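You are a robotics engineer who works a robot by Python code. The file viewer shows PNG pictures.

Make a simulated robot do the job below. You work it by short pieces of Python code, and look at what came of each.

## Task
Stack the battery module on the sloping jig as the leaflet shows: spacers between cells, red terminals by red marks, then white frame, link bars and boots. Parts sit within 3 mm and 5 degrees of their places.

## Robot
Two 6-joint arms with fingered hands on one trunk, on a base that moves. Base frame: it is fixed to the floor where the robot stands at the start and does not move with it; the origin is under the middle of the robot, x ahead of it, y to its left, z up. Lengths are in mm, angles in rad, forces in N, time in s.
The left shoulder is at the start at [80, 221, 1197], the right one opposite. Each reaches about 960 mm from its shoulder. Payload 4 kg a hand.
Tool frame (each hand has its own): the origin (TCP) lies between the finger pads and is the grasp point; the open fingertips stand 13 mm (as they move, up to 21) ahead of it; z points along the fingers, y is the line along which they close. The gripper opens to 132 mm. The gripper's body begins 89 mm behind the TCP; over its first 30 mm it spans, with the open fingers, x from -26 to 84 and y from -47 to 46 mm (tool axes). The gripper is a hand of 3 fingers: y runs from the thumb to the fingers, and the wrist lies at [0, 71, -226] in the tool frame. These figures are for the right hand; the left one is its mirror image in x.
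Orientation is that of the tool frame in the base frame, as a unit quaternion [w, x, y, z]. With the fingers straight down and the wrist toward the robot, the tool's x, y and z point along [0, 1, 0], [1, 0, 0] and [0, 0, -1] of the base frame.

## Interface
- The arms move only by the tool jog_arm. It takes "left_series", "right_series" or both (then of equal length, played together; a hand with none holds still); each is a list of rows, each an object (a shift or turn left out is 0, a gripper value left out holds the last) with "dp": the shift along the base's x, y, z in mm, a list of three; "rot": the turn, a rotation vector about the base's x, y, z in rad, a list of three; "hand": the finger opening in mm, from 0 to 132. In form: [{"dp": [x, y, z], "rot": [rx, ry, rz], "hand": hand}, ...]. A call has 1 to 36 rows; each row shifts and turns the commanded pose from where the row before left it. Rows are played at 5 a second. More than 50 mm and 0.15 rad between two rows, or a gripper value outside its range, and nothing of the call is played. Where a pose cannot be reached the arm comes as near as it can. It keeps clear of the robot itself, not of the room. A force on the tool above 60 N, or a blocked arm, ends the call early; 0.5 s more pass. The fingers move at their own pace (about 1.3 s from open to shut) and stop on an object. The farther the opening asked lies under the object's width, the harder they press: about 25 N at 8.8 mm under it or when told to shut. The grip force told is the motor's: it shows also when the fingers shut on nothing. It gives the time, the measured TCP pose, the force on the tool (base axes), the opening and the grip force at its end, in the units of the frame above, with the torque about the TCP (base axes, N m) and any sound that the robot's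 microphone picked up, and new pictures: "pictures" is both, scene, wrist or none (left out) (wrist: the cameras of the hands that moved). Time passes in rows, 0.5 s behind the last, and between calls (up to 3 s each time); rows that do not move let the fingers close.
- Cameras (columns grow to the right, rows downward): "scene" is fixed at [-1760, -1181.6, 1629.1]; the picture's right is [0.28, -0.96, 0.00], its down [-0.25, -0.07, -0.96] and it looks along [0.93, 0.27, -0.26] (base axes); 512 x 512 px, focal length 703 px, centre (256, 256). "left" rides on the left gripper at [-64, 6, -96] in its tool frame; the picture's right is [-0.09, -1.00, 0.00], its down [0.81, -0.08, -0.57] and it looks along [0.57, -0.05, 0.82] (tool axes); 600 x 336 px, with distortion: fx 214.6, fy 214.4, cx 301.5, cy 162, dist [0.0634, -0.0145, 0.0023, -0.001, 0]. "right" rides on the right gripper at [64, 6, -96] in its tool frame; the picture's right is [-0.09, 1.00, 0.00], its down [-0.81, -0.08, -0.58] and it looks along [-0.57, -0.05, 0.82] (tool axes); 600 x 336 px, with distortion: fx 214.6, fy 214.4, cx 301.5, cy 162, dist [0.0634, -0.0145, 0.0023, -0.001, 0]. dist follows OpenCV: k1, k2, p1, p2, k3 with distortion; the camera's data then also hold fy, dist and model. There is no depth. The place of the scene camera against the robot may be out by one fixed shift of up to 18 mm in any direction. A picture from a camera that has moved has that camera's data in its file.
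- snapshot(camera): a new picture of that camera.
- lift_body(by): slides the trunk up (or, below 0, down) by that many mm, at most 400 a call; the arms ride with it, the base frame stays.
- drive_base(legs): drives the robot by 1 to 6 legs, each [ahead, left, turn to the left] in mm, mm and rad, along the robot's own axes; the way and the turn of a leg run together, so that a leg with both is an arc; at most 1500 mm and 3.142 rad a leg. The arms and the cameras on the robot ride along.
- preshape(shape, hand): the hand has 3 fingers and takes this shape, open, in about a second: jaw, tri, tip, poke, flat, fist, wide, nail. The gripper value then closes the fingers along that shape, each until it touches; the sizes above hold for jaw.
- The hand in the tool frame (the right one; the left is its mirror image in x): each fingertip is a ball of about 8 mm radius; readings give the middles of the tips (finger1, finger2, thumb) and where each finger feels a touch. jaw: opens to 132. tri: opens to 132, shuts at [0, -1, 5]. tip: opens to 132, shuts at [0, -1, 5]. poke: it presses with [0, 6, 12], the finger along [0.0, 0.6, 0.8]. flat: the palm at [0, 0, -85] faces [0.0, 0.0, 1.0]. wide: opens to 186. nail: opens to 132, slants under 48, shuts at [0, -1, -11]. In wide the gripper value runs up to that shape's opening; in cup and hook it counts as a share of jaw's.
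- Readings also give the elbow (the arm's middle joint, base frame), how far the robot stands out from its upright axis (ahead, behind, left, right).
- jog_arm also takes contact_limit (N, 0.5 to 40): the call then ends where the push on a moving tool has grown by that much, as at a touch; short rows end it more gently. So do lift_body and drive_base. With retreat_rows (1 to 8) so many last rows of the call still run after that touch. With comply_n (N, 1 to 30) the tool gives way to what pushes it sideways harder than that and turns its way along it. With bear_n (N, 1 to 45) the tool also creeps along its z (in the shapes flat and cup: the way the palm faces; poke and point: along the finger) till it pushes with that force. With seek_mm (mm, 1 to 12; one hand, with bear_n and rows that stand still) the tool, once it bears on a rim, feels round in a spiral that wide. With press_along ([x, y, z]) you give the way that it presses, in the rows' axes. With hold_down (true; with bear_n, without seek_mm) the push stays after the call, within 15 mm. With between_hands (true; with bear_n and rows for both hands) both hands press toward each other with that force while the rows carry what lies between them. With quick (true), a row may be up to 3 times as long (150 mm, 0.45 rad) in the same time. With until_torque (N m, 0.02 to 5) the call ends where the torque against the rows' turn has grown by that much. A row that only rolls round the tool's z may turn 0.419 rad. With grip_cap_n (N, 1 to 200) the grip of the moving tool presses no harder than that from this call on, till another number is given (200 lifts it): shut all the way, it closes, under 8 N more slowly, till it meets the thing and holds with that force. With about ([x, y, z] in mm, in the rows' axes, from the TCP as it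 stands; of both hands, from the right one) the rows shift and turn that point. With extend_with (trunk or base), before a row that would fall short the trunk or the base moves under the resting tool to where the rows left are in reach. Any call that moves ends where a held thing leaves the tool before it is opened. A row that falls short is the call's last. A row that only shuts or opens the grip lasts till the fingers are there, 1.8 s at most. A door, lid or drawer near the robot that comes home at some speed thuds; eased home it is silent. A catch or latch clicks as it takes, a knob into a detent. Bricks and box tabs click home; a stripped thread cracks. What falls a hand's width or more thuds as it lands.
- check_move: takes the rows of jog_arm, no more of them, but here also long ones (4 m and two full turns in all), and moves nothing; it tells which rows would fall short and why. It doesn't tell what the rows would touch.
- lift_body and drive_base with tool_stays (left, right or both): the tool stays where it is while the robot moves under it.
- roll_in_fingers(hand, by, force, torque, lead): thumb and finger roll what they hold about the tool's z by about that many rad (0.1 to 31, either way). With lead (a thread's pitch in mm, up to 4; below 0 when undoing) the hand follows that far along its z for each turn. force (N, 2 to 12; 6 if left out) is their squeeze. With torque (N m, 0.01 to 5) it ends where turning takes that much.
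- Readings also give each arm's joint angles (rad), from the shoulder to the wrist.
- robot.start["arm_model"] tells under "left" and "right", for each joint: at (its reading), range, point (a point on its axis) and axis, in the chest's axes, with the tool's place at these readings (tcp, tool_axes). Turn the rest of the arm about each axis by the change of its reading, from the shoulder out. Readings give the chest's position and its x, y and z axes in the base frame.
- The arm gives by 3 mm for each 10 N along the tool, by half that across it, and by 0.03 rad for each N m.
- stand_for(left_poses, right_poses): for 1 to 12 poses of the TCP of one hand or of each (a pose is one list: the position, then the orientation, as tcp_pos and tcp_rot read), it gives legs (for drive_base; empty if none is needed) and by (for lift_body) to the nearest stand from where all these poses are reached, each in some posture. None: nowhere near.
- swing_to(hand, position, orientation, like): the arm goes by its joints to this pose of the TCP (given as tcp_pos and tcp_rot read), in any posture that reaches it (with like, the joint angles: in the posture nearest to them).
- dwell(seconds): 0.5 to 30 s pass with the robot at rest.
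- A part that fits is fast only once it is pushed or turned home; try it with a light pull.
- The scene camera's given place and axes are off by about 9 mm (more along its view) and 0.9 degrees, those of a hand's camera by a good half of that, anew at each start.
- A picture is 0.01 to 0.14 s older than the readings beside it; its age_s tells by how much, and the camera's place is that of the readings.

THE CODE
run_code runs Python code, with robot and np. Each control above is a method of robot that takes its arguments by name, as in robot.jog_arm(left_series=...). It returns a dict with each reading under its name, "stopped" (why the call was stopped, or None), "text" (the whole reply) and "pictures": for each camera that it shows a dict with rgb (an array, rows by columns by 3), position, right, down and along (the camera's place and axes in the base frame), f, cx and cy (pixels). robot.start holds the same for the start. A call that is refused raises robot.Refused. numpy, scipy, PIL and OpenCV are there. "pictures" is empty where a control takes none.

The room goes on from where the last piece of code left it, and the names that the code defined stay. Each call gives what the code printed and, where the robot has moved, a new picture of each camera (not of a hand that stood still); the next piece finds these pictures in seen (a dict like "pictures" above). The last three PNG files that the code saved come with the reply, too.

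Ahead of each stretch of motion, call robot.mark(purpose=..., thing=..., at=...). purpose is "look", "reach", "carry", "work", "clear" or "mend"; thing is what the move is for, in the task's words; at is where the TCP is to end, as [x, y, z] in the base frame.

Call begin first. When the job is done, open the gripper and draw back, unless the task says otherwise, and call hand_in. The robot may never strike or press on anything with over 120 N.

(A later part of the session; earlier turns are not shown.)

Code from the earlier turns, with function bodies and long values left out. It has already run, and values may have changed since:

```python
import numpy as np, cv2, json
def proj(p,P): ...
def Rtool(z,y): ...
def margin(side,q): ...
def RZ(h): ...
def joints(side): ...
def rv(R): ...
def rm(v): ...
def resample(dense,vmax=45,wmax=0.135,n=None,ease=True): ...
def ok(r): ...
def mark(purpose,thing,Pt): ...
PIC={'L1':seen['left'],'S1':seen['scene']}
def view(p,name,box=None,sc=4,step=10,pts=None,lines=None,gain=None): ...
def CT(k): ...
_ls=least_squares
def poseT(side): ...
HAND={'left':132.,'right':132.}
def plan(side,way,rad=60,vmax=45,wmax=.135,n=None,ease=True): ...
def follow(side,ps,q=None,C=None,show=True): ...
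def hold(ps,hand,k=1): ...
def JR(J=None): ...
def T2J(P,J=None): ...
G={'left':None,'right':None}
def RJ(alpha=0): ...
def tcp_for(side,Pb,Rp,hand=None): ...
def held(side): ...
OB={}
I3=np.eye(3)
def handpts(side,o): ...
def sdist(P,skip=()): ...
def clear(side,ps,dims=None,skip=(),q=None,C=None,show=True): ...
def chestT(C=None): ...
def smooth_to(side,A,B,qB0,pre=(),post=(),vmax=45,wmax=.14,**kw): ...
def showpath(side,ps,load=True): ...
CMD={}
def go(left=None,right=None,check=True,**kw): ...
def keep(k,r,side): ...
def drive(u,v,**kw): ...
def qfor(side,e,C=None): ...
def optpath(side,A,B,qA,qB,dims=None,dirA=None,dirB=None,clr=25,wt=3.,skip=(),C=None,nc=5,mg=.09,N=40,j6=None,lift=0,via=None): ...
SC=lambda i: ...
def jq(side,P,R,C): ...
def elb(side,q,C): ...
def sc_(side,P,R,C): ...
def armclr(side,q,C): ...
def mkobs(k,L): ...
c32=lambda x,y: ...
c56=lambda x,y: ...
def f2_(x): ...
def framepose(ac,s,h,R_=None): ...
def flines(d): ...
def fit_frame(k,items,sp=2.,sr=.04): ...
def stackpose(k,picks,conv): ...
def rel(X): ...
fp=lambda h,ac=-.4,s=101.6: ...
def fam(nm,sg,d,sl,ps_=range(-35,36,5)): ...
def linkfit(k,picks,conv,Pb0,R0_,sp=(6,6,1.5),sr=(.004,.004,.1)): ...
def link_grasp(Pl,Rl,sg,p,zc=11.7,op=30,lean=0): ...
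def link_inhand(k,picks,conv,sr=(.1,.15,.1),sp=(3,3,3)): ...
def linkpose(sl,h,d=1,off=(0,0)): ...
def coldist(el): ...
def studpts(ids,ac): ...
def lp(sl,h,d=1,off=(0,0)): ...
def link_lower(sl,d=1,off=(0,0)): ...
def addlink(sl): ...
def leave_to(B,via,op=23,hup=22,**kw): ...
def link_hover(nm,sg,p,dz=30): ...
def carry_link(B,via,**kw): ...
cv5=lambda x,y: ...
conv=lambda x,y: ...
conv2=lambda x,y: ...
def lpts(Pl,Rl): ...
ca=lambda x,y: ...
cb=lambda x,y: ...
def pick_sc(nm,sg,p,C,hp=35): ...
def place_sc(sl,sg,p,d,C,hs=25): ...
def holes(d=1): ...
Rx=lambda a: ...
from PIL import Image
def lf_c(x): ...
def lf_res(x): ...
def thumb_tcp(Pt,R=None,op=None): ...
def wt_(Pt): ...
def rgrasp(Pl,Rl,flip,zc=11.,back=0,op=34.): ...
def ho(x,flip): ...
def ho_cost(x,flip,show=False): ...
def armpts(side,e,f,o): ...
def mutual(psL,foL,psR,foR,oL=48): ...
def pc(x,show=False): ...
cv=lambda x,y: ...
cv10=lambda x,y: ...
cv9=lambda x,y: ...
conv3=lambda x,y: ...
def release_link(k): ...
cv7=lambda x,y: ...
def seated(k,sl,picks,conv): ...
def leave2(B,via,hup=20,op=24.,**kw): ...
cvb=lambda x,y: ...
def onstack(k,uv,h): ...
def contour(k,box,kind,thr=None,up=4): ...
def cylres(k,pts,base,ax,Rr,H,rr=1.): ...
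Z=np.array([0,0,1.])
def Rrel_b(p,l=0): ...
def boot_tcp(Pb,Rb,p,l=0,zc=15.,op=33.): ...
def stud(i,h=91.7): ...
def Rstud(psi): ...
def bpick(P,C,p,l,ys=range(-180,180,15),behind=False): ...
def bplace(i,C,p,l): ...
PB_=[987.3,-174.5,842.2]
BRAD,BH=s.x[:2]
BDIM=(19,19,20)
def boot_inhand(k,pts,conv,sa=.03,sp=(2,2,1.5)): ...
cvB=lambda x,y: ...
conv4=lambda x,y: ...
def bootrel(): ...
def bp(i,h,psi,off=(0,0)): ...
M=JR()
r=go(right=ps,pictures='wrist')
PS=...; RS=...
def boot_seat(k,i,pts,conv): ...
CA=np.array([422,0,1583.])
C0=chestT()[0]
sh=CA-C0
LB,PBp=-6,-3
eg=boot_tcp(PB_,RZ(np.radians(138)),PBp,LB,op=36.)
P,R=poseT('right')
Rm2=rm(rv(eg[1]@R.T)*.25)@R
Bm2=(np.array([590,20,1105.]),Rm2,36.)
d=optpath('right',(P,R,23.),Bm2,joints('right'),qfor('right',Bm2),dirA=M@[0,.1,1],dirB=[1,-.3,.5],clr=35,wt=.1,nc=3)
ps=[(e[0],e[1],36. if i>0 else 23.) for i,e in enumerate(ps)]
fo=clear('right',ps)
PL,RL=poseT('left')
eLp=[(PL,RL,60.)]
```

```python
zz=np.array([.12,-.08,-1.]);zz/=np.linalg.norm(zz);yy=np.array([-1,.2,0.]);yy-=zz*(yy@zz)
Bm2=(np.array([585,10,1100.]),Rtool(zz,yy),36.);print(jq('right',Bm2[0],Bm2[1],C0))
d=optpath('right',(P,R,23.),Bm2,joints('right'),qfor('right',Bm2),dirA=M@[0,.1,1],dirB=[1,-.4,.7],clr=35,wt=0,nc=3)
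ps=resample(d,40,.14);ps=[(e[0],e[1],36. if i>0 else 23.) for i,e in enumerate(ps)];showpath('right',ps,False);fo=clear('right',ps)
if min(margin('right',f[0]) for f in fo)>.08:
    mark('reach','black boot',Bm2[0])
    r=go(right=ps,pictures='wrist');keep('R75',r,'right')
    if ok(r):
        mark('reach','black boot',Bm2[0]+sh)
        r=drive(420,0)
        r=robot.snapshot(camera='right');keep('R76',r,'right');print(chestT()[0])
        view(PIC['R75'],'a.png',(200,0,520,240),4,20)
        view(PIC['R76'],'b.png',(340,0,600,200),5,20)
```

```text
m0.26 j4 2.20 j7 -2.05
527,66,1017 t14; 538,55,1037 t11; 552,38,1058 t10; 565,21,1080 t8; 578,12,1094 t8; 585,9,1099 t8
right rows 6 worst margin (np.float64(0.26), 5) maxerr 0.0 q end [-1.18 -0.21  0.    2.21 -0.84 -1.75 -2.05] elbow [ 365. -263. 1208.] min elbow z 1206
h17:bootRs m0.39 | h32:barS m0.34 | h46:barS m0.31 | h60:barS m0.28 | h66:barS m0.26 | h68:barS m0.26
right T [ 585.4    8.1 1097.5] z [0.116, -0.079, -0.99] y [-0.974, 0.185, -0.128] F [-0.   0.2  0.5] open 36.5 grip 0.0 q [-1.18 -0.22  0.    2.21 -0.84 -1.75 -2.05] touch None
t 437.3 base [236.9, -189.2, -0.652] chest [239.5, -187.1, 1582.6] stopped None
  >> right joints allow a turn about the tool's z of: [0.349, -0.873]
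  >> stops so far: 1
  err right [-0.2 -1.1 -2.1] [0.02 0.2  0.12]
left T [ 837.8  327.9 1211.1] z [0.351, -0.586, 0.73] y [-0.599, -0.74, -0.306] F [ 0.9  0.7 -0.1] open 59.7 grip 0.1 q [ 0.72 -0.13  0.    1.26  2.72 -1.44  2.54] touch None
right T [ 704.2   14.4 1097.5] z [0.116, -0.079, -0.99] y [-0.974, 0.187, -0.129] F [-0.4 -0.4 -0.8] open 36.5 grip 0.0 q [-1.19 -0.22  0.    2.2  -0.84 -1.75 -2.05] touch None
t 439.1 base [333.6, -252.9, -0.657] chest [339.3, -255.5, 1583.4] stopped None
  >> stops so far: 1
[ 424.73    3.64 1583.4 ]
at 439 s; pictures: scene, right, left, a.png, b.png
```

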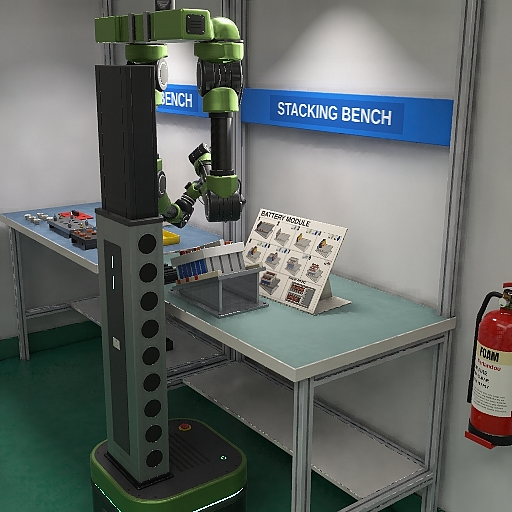

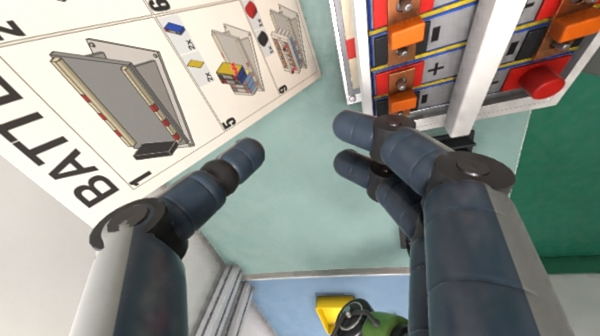

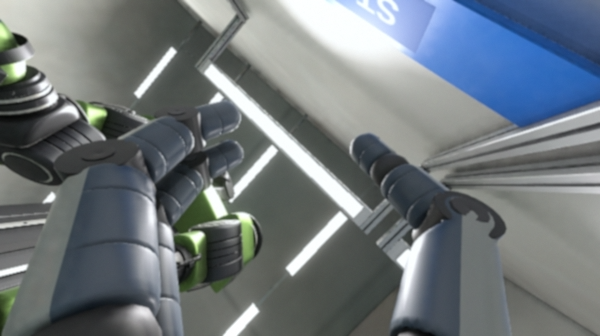

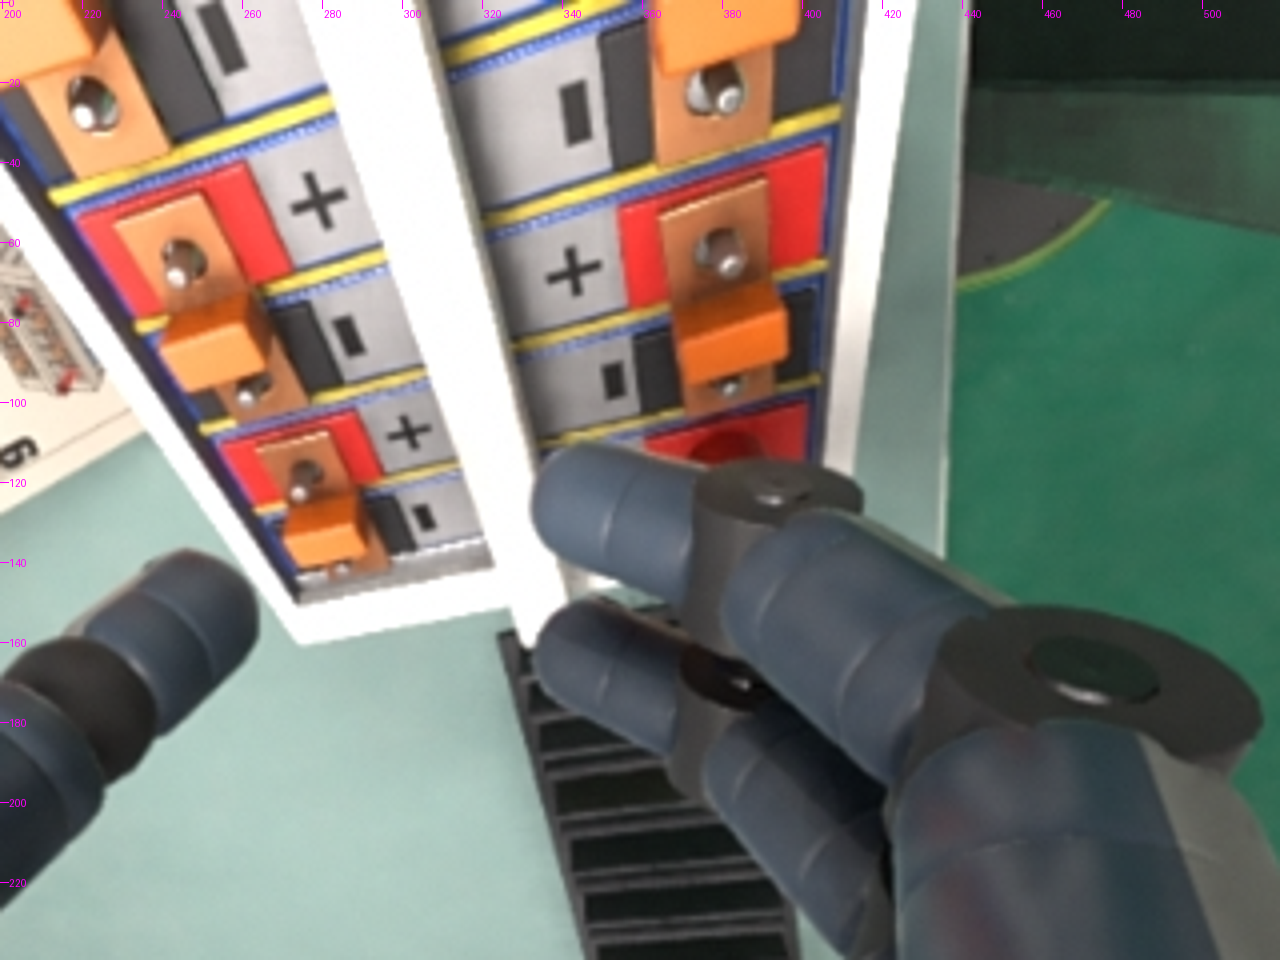

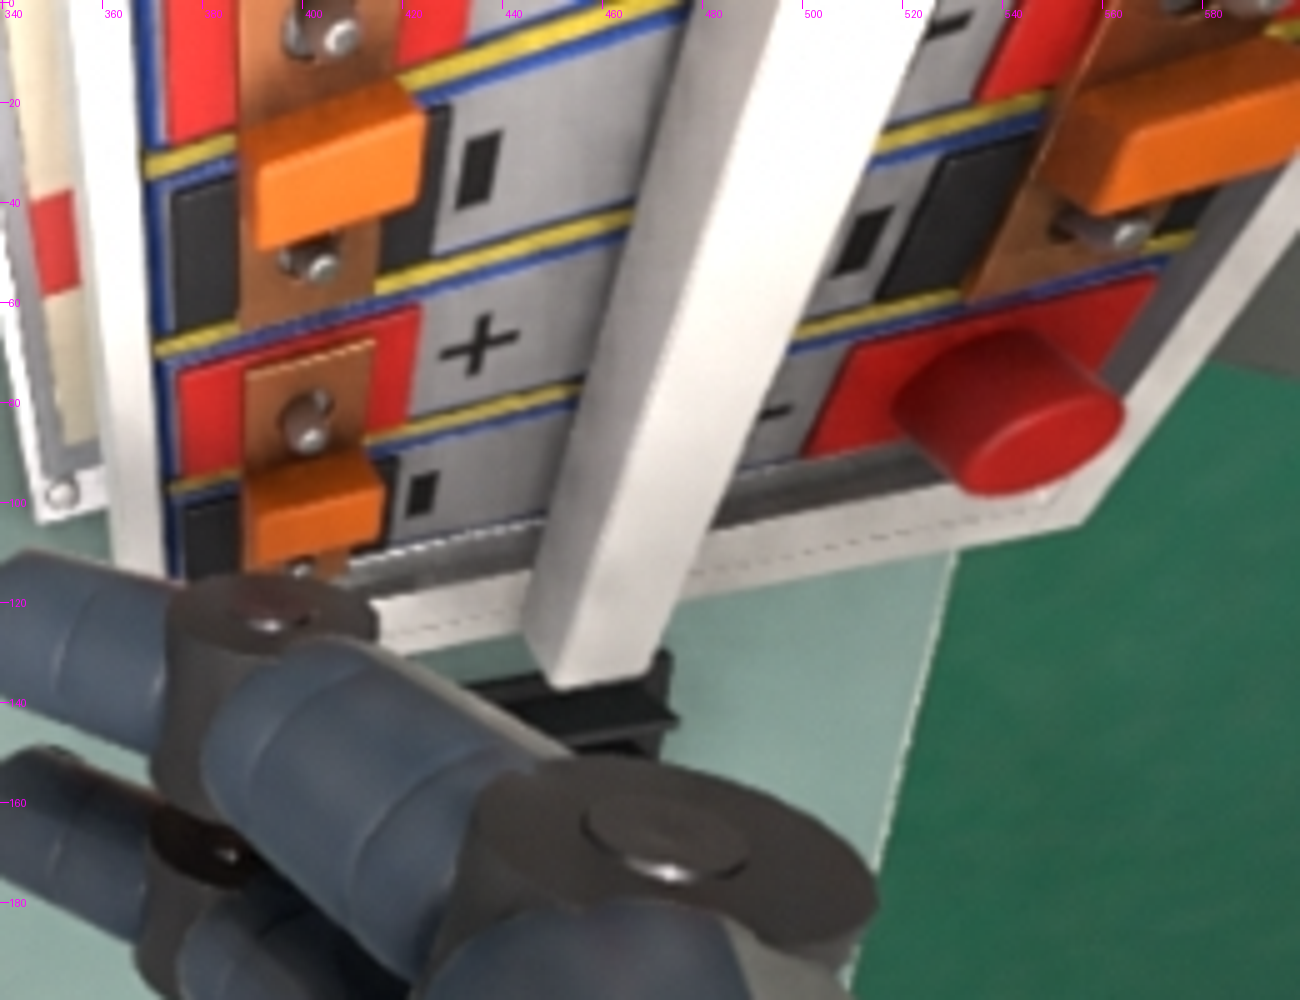

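```python
S74=(PS,RS);conv5=lambda x,y:(x/5+339.5,y/5-.5)
S76=stackpose('R76',{'3minus':(477,170),'2plus':(479,344),'1minus':(422,494),'2minus':(862,240),'2rir':(421,303),'1ril':(851,346),'1rir':(804,458),'2bir':(943,158),'3sb':(320,266),'2sr':(311,436),'4sr':(341,37),'2sb':(1128,234)},conv5)
c74=[cv10(*u) for u in [(490,296),(430,303),(380,332),(352,375),(338,450),(325,550),(325,610),(350,665),(405,703),(480,718),(555,705),(610,658),(637,590),(637,480),(622,375),(590,330),(545,303)]]
c76=[conv5(*u) for u in [(893,408),(905,385),(940,355),(985,335),(1025,328),(1052,338),(1090,372),(1120,398),(1125,420),(1105,448),(1065,477),(1020,493),(985,495),(960,480),(925,447),(900,425)]]
def multi_boot(i,views):
    def f(x): return np.concatenate([cylres(k,c,S[0]+S[1]@(np.array([-52.5,-SC(i),1.7])+x[:3]),(S[1]@rm([x[3],x[4],0]))[:,2],x[5],x[6])/.2 for k,c,S in views]+[x[3:5]/.15,[(x[5]-9.3)/.5,(x[6]-20)/1]])
    s=_ls(f,[0,0,0,0,0,9.3,20],x_scale=[1,1,1,.05,.05,1,1]);print('off (across,-s,h)',s.x[:3].round(1),'tilt',np.degrees(s.x[3:5]).round(1),'R,H',s.x[5:].round(2),'rms %.2f'%(np.std(s.fun[:-4])*.2))
multi_boot(1,[('R74',c74,S74),('R76',c76,S76)])
C0=chestT()[0]
for y in(135,140,145,150):
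    e=boot_tcp(PB_,RZ(np.radians(y)),PBp,LB,op=36.);print(y,jq('right',e[0],e[1],C0),np.round(armclr('right',qfor('right',e),C0)))
```

```text
pnp shift [-2.66  0.14  0.45] rot deg [-0.04  0.28  0.38] rms px 0.46
off (across,-s,h) [0.3 0.2 0.5] tilt [-2.8 -0.5] R,H [ 9.44 20.04] rms 0.21
135 m0.44 j4 0.54 j7 -0.52 [64. 97.]
140 m0.45 j4 0.57 j7 -0.59 [ 61. 100.]
145 m0.47 j4 0.61 j7 -0.67 [ 57. 104.]
150 m0.49 j4 0.65 j7 -0.74 [ 53. 108.]
at 439 s; pictures: none, as the robot has not moved
```

```python
RbB=RZ(np.radians(135));eg=boot_tcp(PB_,RbB,PBp,LB,op=36.);B=(eg[0]+[0,0,32],eg[1],36.)
OB['bootB']=(np.array([987.3,-174.5,852]),I3,np.array([10,10,10.]))
P,R=poseT('right');CMD.pop('right',None);HAND['right']=36.
d=optpath('right',(P,R,36.),B,joints('right'),qfor('right',B),dirB=[0,0,-1],clr=35,wt=.15,nc=6,via=[(820,-70,1175),(940,-140,1160),(985,-170,1030)])
ps=resample(d,46,.147);showpath('right',ps,False);fo=clear('right',ps)
print([round(armclr('right',f[0],C0)[0]) for f in fo]);print([round(armclr('right',f[0],C0)[1]) for f in fo])
PL,RL=poseT('left');eLp=[(PL,RL,60.)];print(mutual(eLp,follow('left',eLp,show=False),ps,fo,60))
```

```text
718,13,1107 t8; 748,9,1125 t8; 777,5,1143 t8; 809,4,1157 t9; 843,3,1165 t11; 876,-1,1170 t13; 901,-16,1170 t15; 917,-41,1164 t18; 932,-62,1149 t19; 958,-71,1126 t19; 989,-75,1098 t18; 1014,-82,1068 t16; 1026,-99,1036 t15; 1021,-123,1002 t12; 1009,-147,968 t10; 994,-167,932 t8; 986,-175,905 t6; 985,-176,894 t7
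right rows 18 worst margin (np.float64(0.09), 11) maxerr 0.0 q end [-0.16  0.46  0.    0.8  -0.37 -1.73 -0.58] elbow [ 700. -185. 1266.] min elbow z 1207
h95:leaflet m0.24 | h80:leaflet m0.19 | h65:leaflet m0.15 | h53:leaflet m0.12 | h51:leaflet m0.10 | h47:leaflet m0.09 | h49:leaflet m0.09 | h50:leaflet m0.09 | h51:leaflet m0.09 | h65:leaflet m0.09 | h56:leaflet m0.09 | h48:leaflet m0.09 | h47:leaflet m0.09 | h46:leaflet ARM36 m0.11 | h47:wall ARM33 m0.13 | h47:wall ARM34 m0.18 | h30:bootB ARM20 m0.24 | h20:bootB ARM16 m0.28
[320, 311, 305, 296, 283, 270, 260, 251, 238, 214, 188, 167, 150, 132, 112, 91, 77, 72]
[483, 452, 421, 389, 355, 323, 299, 283, 263, 229, 185, 144, 115, 101, 98, 98, 98, 97]
[143, 169, 195, 213, 226, 234, 252, 268, 280, 284, 279, 283, 297, 319, 330, 340, 350, 355]
at 439 s; pictures: none, as the robot has not moved
```

```python
mark('reach','black boot',B[0])
r=go(right=ps,pictures='both');keep('R77',r,'right')
u=np.ravel(proj(CT('R77'),[987.3,-174.5,852]));print(u)
bx=(int(u[0])-40,int(u[1])-40,int(u[0])+35,int(u[1])+40);print(bx)
view(PIC['R77'],'a.png',bx,10,10)
PIC['S94']=r['pictures']['scene'];view(PIC['S94'],'b.png',(230,130,390,330),5,20)
```

```text
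right T [ 984.1 -178.3  894.4] z [0.11, 0.031, -0.993] y [0.701, 0.706, 0.1] F [ 0.7 -0.4  0.3] open 36.5 grip 0.2 q [-0.17  0.46  0.    0.81 -0.38 -1.74 -0.58] touch None
t 443.3 base [333.3, -252.8, -0.657] chest [336.2, -253.6, 1582.8] stopped None
  >> right joints allow a turn about the tool's z of: [3.665, -2.269]
  >> stops so far: 1
  err right [-1.5 -2.   0.4] [-0.35  0.04 -0.15]
[299.06 115.38]
(259, 75, 334, 155)
at 443 s; pictures: scene, right, a.png, b.png
```

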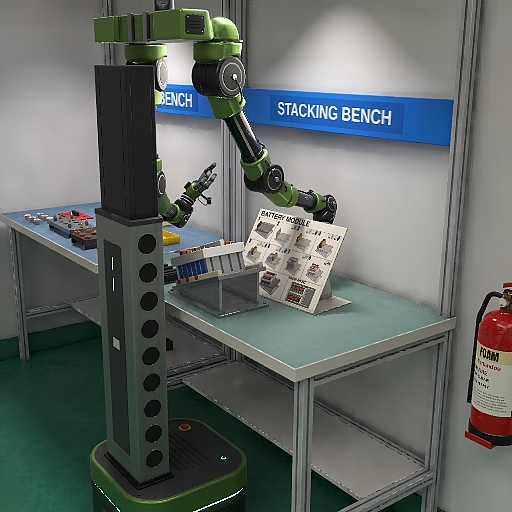

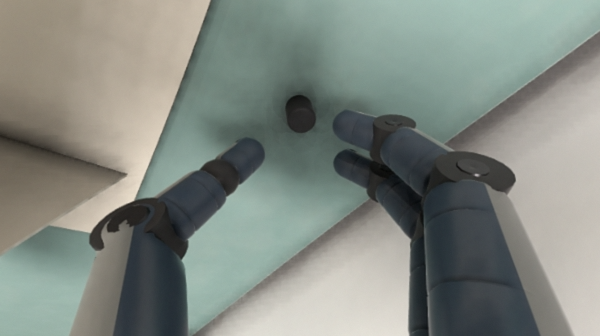

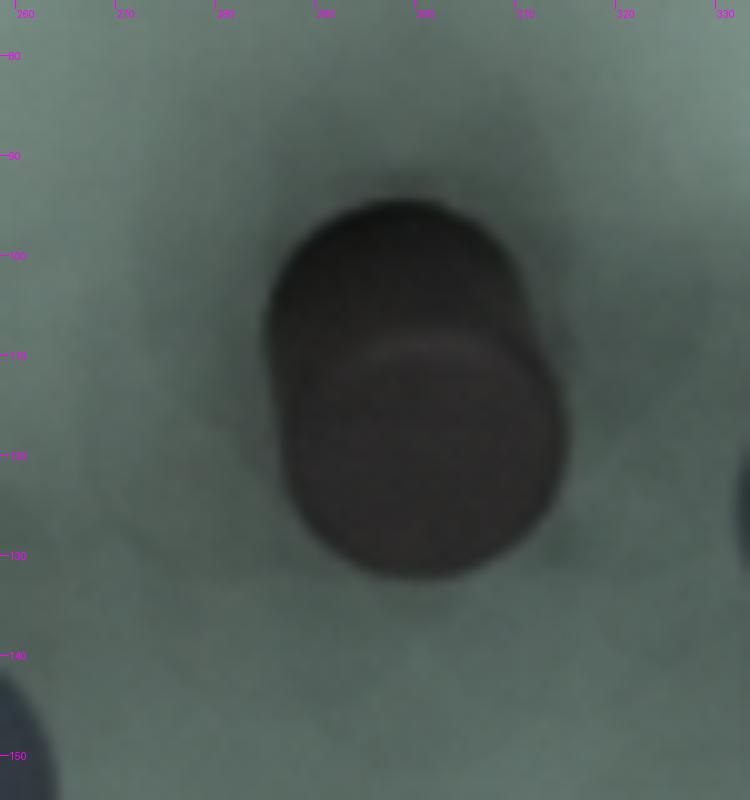

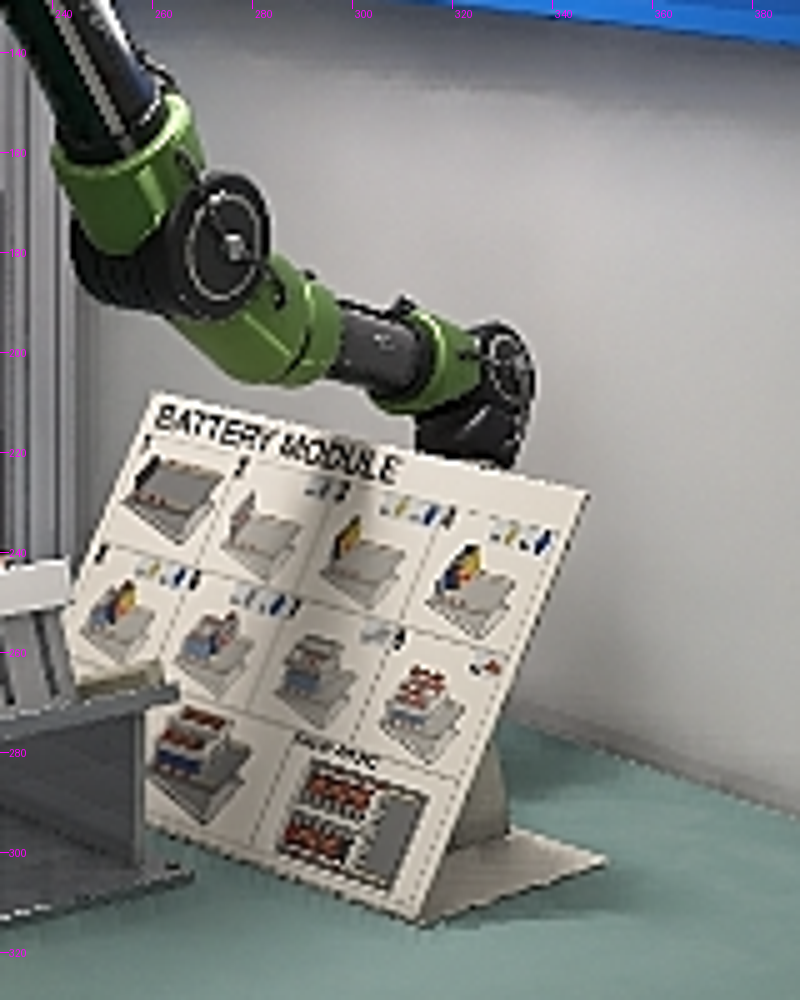

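```python
BRAD,BH=9.4,20.04
cvk=lambda x,y:(x/10+258.5,y/10+74.5)
c=[cvk(*u) for u in[(405,199),(350,210),(295,250),(268,305),(265,350),(275,420),(286,485),(318,538),(370,571),(420,580),(480,568),(535,527),(565,470),(568,420),(550,360),(520,270),(490,228),(450,207)]]
s=_ls(lambda x:np.r_[cylres('R77',c,x[:3],Z,BRAD,BH),(x[2]-842.2)*.5],[987,-174,842.2]);print(s.x,np.std(s.fun))
Pb=np.array([s.x[0],s.x[1],842.2]);C0=chestT()[0]
e=boot_tcp(Pb,RbB,PBp,LB,zc=14.8,op=36.);CMD.pop('right',None);HAND['right']=36.
ps=plan('right',[(e[0]+[0,0,16],e[1],36.),e],8,8,.06);ps=hold(hold(ps,36.),0.)
showpath('right',ps,False);fo=follow('right',ps);print([round(armclr('right',f[0],C0)[0]) for f in fo],[round(float(f[0][3]),2) for f in fo])
mark('reach','black boot',e[0])
r=go(right=ps,contact_limit=4,grip_cap_n=12,pictures='wrist');keep('R78',r,'right')
print([l for l in r['text'].split('\n') if 'right_fingertips' in l])
view(PIC['R78'],'a.png',(255,90,355,190),10,10,gain=1.8)
```

```text
[ 986.78 -173.18  841.6 ] 0.10109234290989276
984,-177,892 t7; 984,-175,884 t7; 984,-175,877 t7; 984,-174,869 t7; 984,-174,864 t7; 984,-174,861 t7; 984,-174,861 t7; 984,-174,861 t7
right rows 8 worst margin (np.float64(0.29), 0) maxerr 0.0 q end [-0.17  0.58  0.    0.49 -0.37 -1.55 -0.51] elbow [ 731. -179. 1291.] min elbow z 1268
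[72, 69, 67, 66, 66, 66, 66, 66] [0.77, 0.71, 0.65, 0.58, 0.52, 0.49, 0.49, 0.49]
right T [ 986.5 -173.   858.5] z [0.105, 0.046, -0.993] y [0.695, 0.711, 0.106] F [-0.2 -0.1  0.9] open 11.0 grip 9.0 q [-0.17  0.57  0.    0.5  -0.37 -1.55 -0.52] touch [[6.8, 9.4, 5.7], [-7.0, 11.4, 5.5], [-1.5, -4.0, 2.9]]
t 446.9 base [333.3, -252.8, -0.657] chest [336.4, -253.7, 1582.8] stopped None
  >> right joints allow a turn about the tool's z of: [0.349, -2.269]
  >> stops so far: 1
  err right [ 1.6  1.8 -3.3] [0.45 0.33 0.38]
['right_fingertips: [[12.4, 12.2, 5.3], [-12.1, 14.8, 4.3], [0.5, -11.7, 3.0]]']
at 447 s; pictures: scene, right, a.png
```

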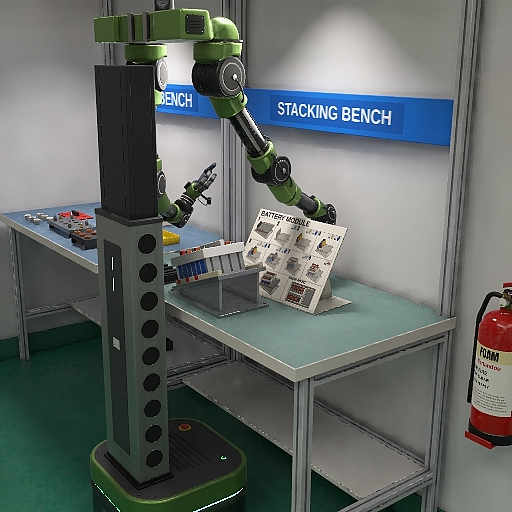

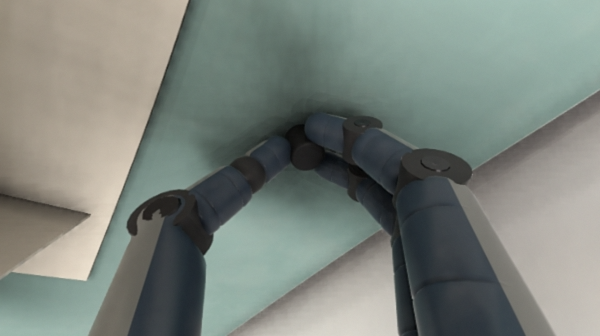

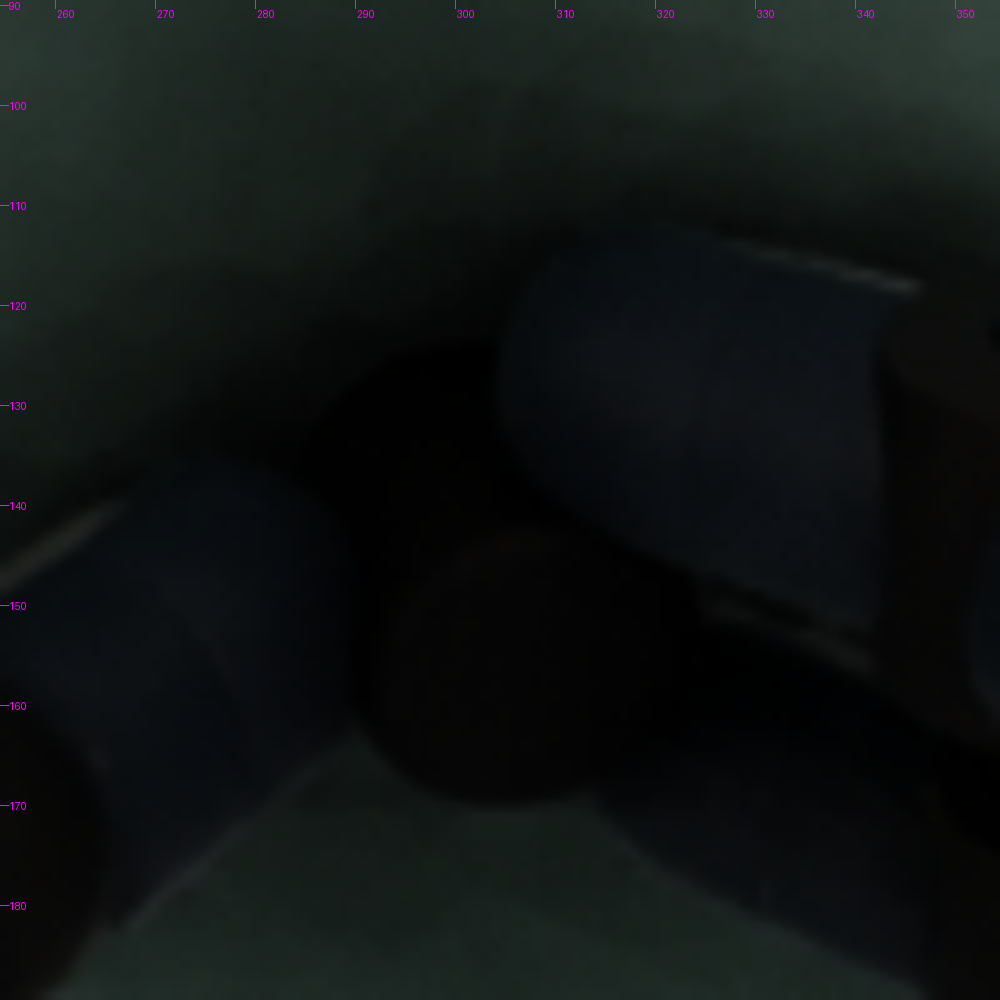

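```python
im=np.asarray(PIC['R78']['rgb'],np.float32)[90:190,255:355];im=np.clip((im-10)*3.2,0,255).astype(np.uint8)
Image.fromarray(im).resize((1000,1000),Image.BICUBIC).save('a.png')
```

```text
at 447 s; pictures: a.png
```

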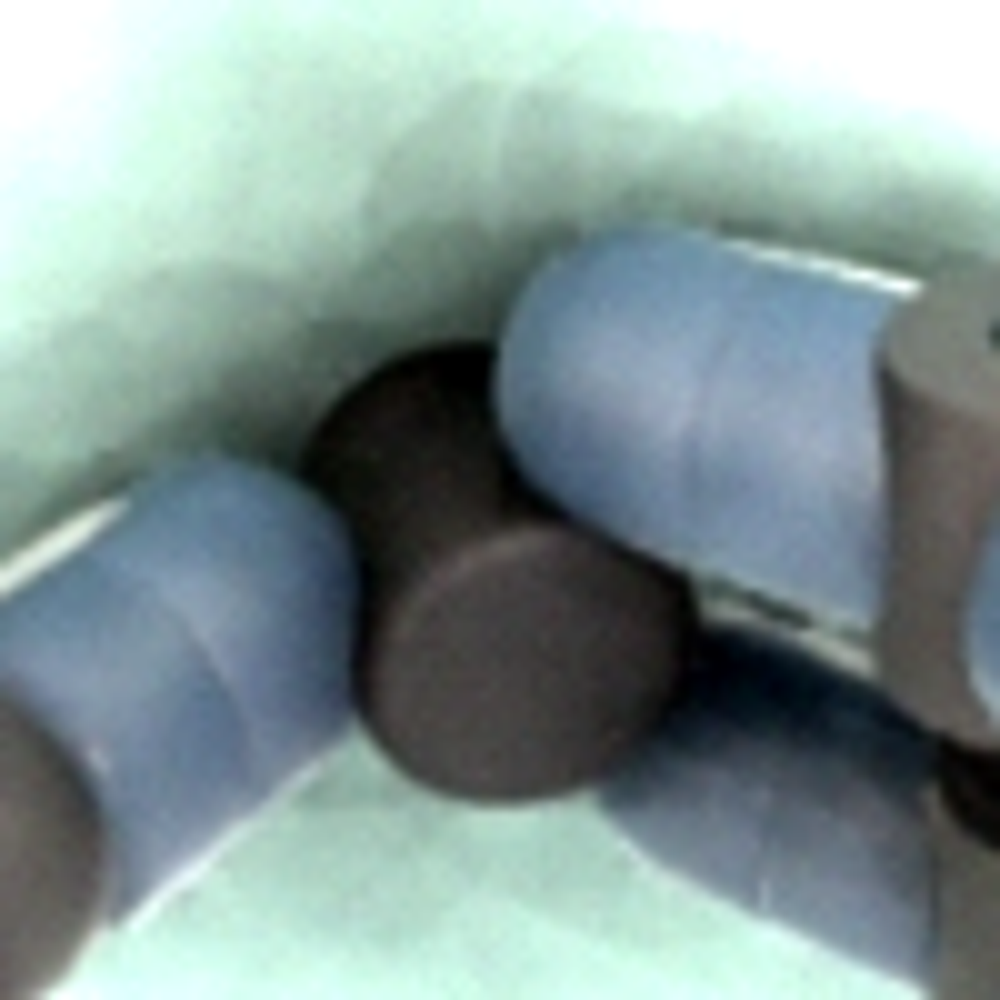

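```python
P,R=poseT('right');G['right']=(R.T@(Pb-P),R.T@RbB);print(G['right'][0],G['right'][1][:,2].round(3))
boot_inhand('R78',[(480,342),(430,348),(375,372),(330,410),(303,460),(358,715),(395,765),(450,796),(510,803),(570,795),(620,768),(675,700),(697,630),(690,590)],cvB,sa=.12,sp=(2,2,1.5))
C0=chestT()[0];OB.pop('bootB',None)
for psi in(15,22,30,38,45):
    o=[]
    for h in(91.7,112):
        e=tcp_for('right',stud(6,h),Rstud(psi),0.);a,q=sc_('right',e[0],e[1],C0);o.append('%.2f (j4 %.2f j6 %.2f j7 %.2f)'%(a,q[3],q[5],q[6]))
    e=tcp_for('right',stud(6,91.7),Rstud(psi),0.);ch=[]
    for op in(11,23):
        H=handpts('right',op);X=np.array([T2J(x) for x in e[0]+H[:,:3]@e[1].T]);d,w=sdist(e[0]+H[:,:3]@e[1].T,('stack','studs','frameS'));d-=H[:,3];ch.append('%.0f:%s'%(d.min(),w[d.argmin()]))
    print(psi,o,ch,'tips',[(T2J(e[0]+e[1]@t)-[0,0,90]).round().tolist() for t in([12,19.5,5],[-12,19.5,5],[0,-20.5,4])])
```

```text
[ 0.64 -0.47 18.2 ] [-0.05  0.1  -0.99]
shift [-2.33 -1.06 -1.66] tilt [4.9 3.3] rms 0.12 base in tool [-1.62  0.39 20.07] axis [ 0.01  0.19 -0.98] centre at tips [-1.46  3.21  5.5 ]
15 ['0.08 (j4 2.23 j6 -1.92 j7 -2.12)', '0.02 (j4 2.27 j6 -1.98 j7 -2.16)'] ['3:barS', '-2:barS'] tips [[-64.0, 194.0, 20.0], [-70.0, 171.0, 20.0], [-29.0, 172.0, 14.0]]
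22 ['0.13 (j4 2.24 j6 -1.87 j7 -2.22)', '0.08 (j4 2.28 j6 -1.93 j7 -2.25)'] ['4:barS', '-1:barS'] tips [[-62.0, 195.0, 20.0], [-71.0, 173.0, 20.0], [-30.0, 169.0, 14.0]]
30 ['0.19 (j4 2.25 j6 -1.82 j7 -2.34)', '0.13 (j4 2.29 j6 -1.88 j7 -2.37)'] ['6:barS', '2:barS'] tips [[-59.0, 196.0, 20.0], [-71.0, 176.0, 20.0], [-31.0, 166.0, 14.0]]
38 ['0.24 (j4 2.26 j6 -1.77 j7 -2.46)', '0.18 (j4 2.29 j6 -1.83 j7 -2.48)'] ['8:barS', '4:barS'] tips [[-56.0, 197.0, 20.0], [-71.0, 178.0, 20.0], [-33.0, 163.0, 14.0]]
45 ['0.28 (j4 2.26 j6 -1.73 j7 -2.56)', '0.22 (j4 2.30 j6 -1.79 j7 -2.58)'] ['11:barS', '7:barS'] tips [[-54.0, 198.0, 20.0], [-71.0, 181.0, 20.0], [-34.0, 161.0, 14.0]]
at 447 s; pictures: none, as the robot has not moved
```

```python
PSI=33
B=tcp_for('right',stud(6,112),Rstud(PSI),0.)
P,R=poseT('right');CMD.pop('right',None);HAND['right']=0.;A=(P+[0,0,8],R,0)
ps=smooth_to('right',A,B,qfor('right',B),dims=BDIM,dirA=[.05,.1,1],dirB=-JR()[:,2]+[-.5,0,0],clr=32,wt=.1,nc=6,via=[(1000,-150,1000),(950,-120,1150),(800,-80,1175),(600,-70,1120)],vmax=46,wmax=.147)
showpath('right',ps);fo=clear('right',ps,BDIM)
print([round(armclr('right',f[0],C0)[0]) for f in fo]);print([round(armclr('right',f[0],C0)[1]) for f in fo])
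print(mutual(eLp,follow('left',eLp,show=False),ps,fo,60));print([round(float(elb('right',f[0],C0)[2])) for f in fo])
```

```text
987,-171,882 t6; 992,-161,924 t5; 998,-151,956 t4; 1006,-141,980 t2; 1012,-132,1002 t2; 1012,-125,1029 t3; 1001,-122,1060 t4; 982,-120,1092 t6; 958,-120,1122 t7; 933,-120,1145 t7; 912,-119,1162 t7; 892,-114,1171 t6; 870,-107,1173 t5; 840,-98,1169 t4; 798,-89,1163 t3; 754,-84,1156 t3; 709,-80,1150 t5; 665,-76,1143 t8; 623,-70,1131 t10; 586,-65,1114 t13; 556,-66,1091 t17; 538,-72,1070 t19; 531,-76,1059 t21
right rows 23 worst margin (np.float64(0.09), 19) maxerr 0.0 q end [-1.53 -0.45  0.    2.29 -0.44 -1.86 -2.41] elbow [ 492. -345. 1228.] min elbow z 1206
h26:table ARM16 p19:table m0.36 | h37:wall ARM23 p61:table m0.23 | h37:wall ARM23 p87:wall m0.19 | h38:wall ARM24 p81:wall m0.19 | h41:leaflet ARM28 p75:wall m0.21 | h45:leaflet ARM37 p78:wall m0.21 | h55:leaflet p88:wall m0.19 | h72:leaflet p93:leaflet m0.17 | h56:leaflet p67:leaflet m0.14 | h46:leaflet p48:leaflet m0.11 | h49:leaflet p44:leaflet m0.10 | h55:leaflet p46:leaflet m0.09 | h51:leaflet p48:leaflet m0.09 | h51:leaflet p51:leaflet m0.09 | h67:leaflet p75:leaflet m0.10 | h93:leaflet p111:leaflet m0.10 | h112:frameS p105:frameS m0.10 | h98:studs p89:studs m0.10 | h78:barS p70:barS m0.09 | h57:barS p52:barS m0.09 | h34:barS p31:barS m0.10 | h21:barS p19:studs m0.13 | h11:studs p8:studs m0.14
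[74, 94, 112, 126, 139, 153, 170, 190, 211, 230, 244, 254, 263, 274, 290, 308, 328, 346, 363, 378, 390, 396, 397]
[92, 88, 88, 89, 92, 102, 120, 145, 173, 199, 220, 238, 257, 284, 323, 366, 410, 454, 496, 535, 570, 591, 600]
[364, 353, 347, 344, 340, 337, 333, 330, 328, 327, 326, 324, 322, 315, 307, 296, 278, 252, 214, 178, 152, 140, 137]
[391, 374, 364, 359, 354, 345, 332, 318, 304, 292, 283, 275, 263, 245, 222, 206, 202, 214, 237, 261, 281, 294, 300]
at 447 s; pictures: none, as the robot has not moved
```

```python
mark('carry','black boot',B[0])
r=go(right=ps,pictures='wrist');keep('R79',r,'right')
print([l for l in r['text'].split('\n') if 'right_fingertips' in l or 'heard' in l])
view(PIC['R79'],'a.png',(255,70,355,190),10,10,gain=.7)
view(PIC['R79'],'b.png',(120,40,400,260),5,20)
```

```text
right T [ 530.9  -77.5 1059.5] z [-0.152, -0.447, -0.881] y [-0.822, -0.438, 0.364] F [0.2 0.2 0.3] open 8.6 grip 9.0 q [-1.54 -0.45  0.    2.29 -0.45 -1.86 -2.39] touch [[6.1, 8.0, 4.1], [-8.0, 11.4, 5.1], [-1.0, -5.8, 4.3]]
t 452.2 base [333.3, -252.8, -0.657] chest [336.1, -254.3, 1584.0] stopped None
  >> right joints allow a turn about the tool's z of: [0.175, -0.524]
  >> stops so far: 1
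  err right [-0.5 -0.9  0. ] [ 0.25 -0.08 -0.31]
['right_fingertips: [[11.3, 10.3, 5.1], [-12.1, 14.8, 4.3], [-0.3, -12.1, 4.1]]']
at 452 s; pictures: scene, right, a.png, b.png
```

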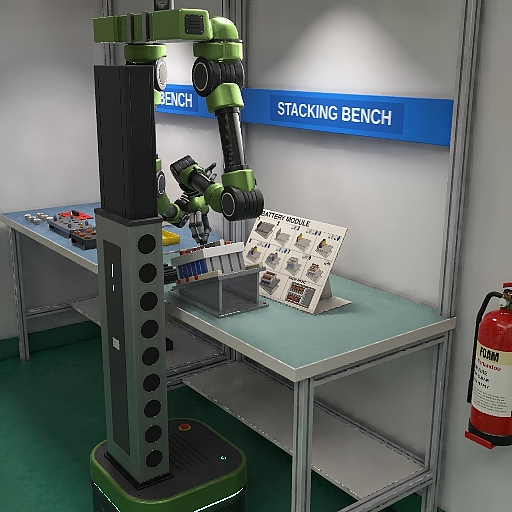

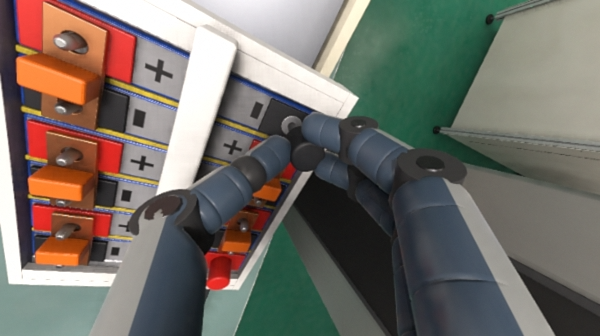

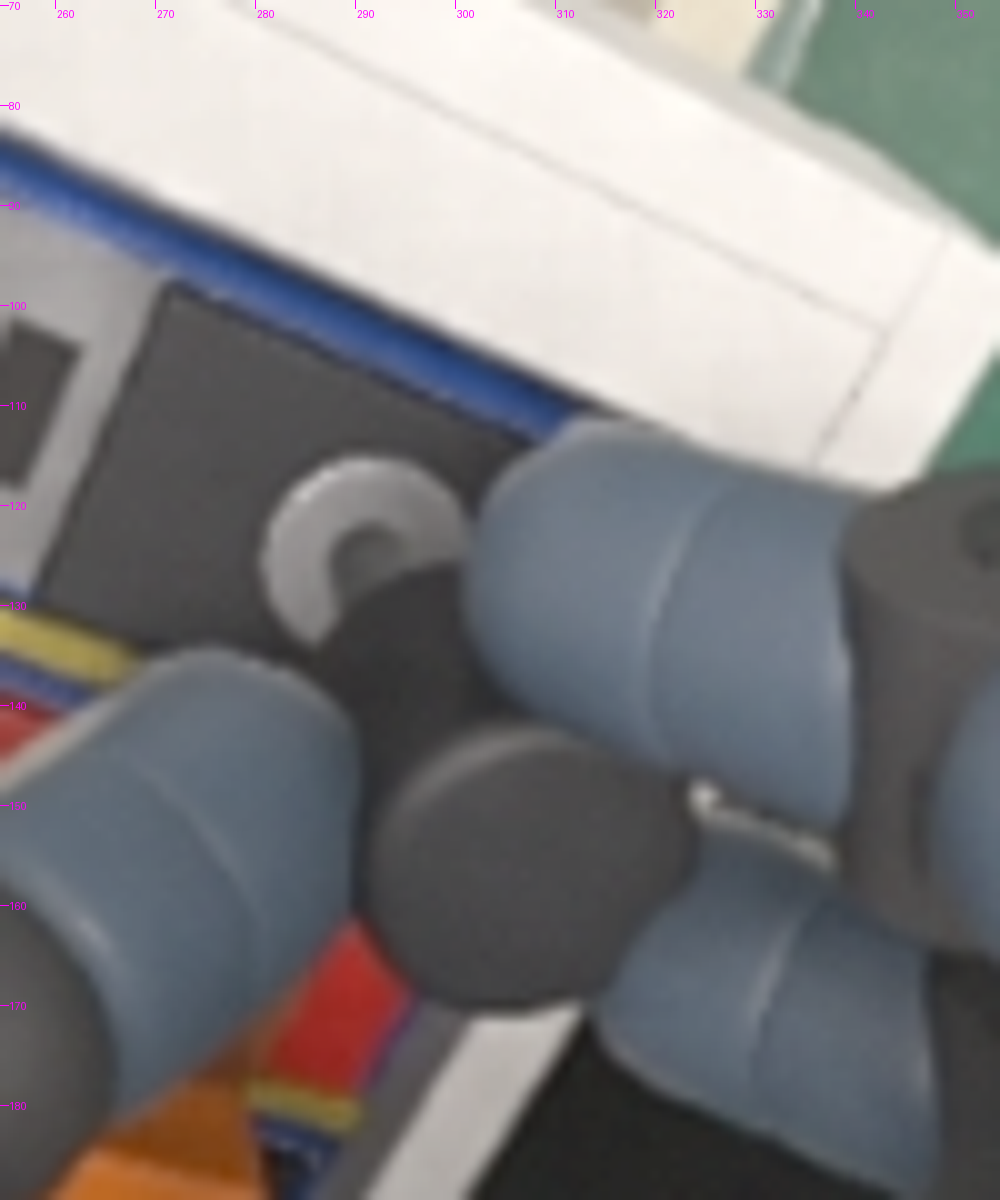

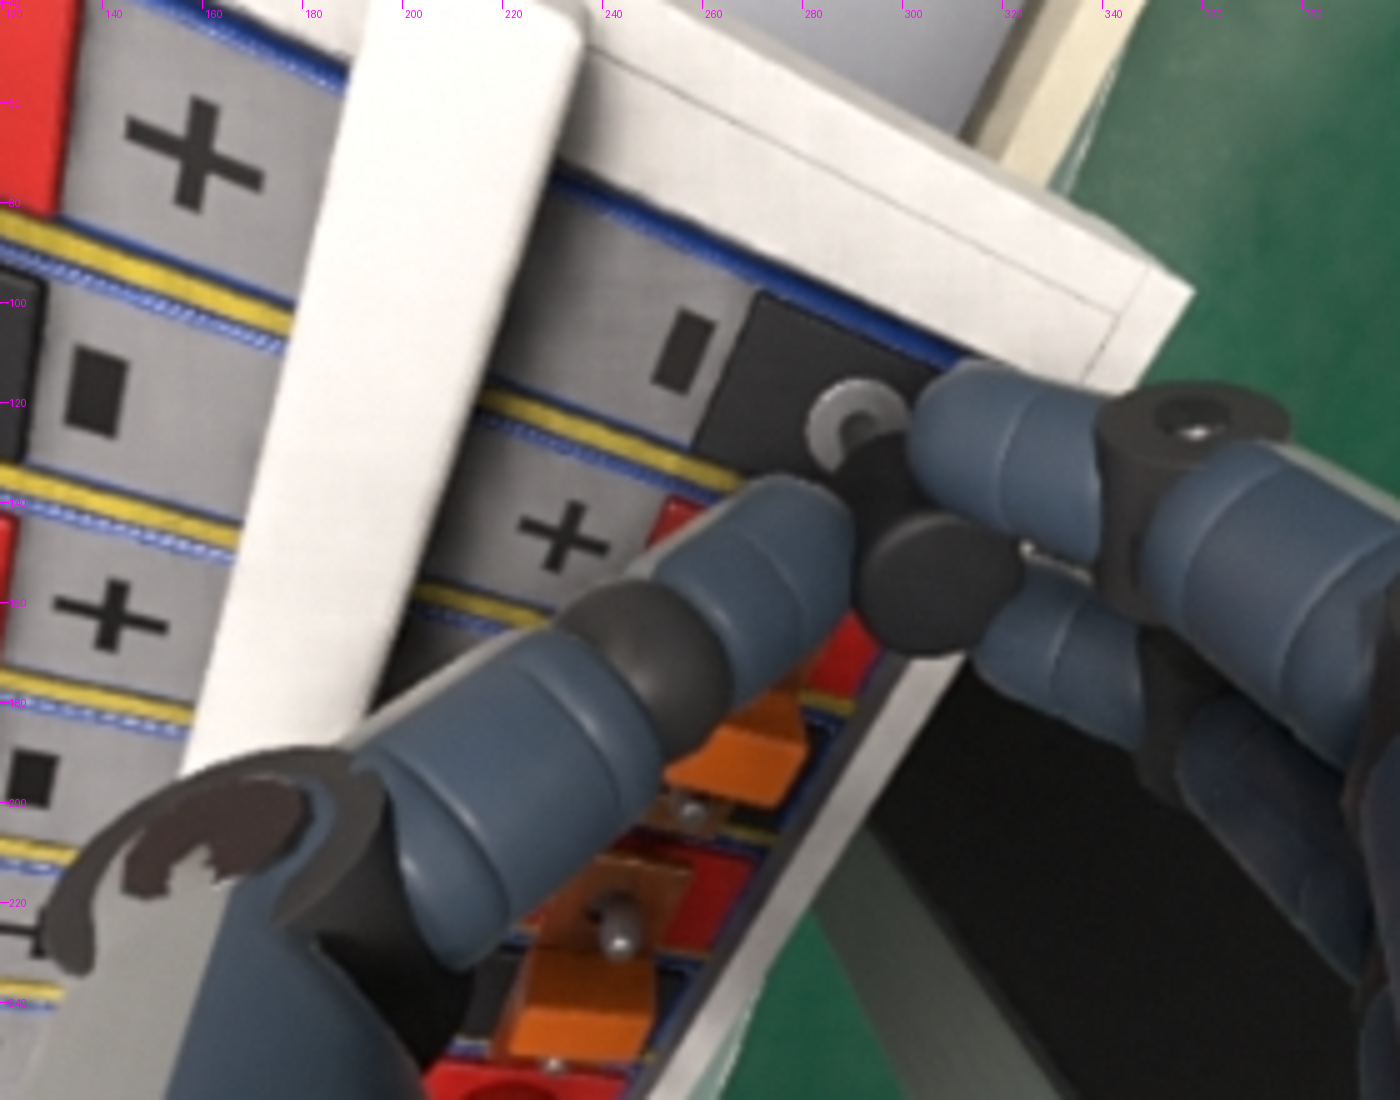

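```python
boot_inhand('R79',[(460,563),(420,570),(370,595),(335,628),(312,660),(355,890),(365,930),(400,982),(450,1008),(505,1015),(560,1003),(610,975),(660,905),(692,860),(700,820),(690,785)],cv10,sa=.12,sp=(1.5,1.5,1))
conv6=lambda x,y:(x/5+119.5,y/5+39.5)
PS,RS=stackpose('R79',{'6plus':(194,154),'6minus':(684,351),'6pb':(858,428),'6bir':(761,291),'6bil':(692,448),'5plus':(564,538),'5minus':(97,392),'4plus':(111,616),'3minus':(33,779),'4sb':(690,810),'3sr':(620,940),'2sb':(554,1066),'5ril':(669,497)},conv6)
bootrel();print('pad',onstack('R79',cv10(370,562),1.7))
C0=chestT()[0]
for h in(17,1.7):
    e=bp(6,h,PSI);print(jq('right',e[0],e[1],C0),np.degrees(rv(e[1]@poseT('right')[1].T)))
Pb,Rp=held('right');pts=[np.ravel(proj(CT('R79'),Pb+Rp@[BRAD*np.cos(a),BRAD*np.sin(a),h])) for h in(0,BH-.5) for a in np.linspace(0,6.28,17)[:-1]]
view(PIC['R79'],'a.png',(270,105,340,185),12,10,gain=.7,pts=pts)
```

```text
shift [-2.05  0.13 -1.1 ] tilt [1.1 3.1] rms 0.27 base in tool [-3.68  0.05 21.11] axis [ 0.07  0.21 -0.98] centre at tips [-2.65  3.39  5.5 ]
pnp shift [-0.33 -0.21  0.58] rot deg [-0.54 -0.17  0.32] rms px 0.45
boot base [-55.2 176.1  19.7] axis [ 0.02 -0.07  1.  ]
pad [-52.79 176.38   1.7 ]
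m0.10 j4 2.25 j7 -2.43 [-3.7  -0.67  0.71]
m0.15 j4 2.22 j7 -2.41 [-3.7  -0.67  0.71]
at 452 s; pictures: a.png
```

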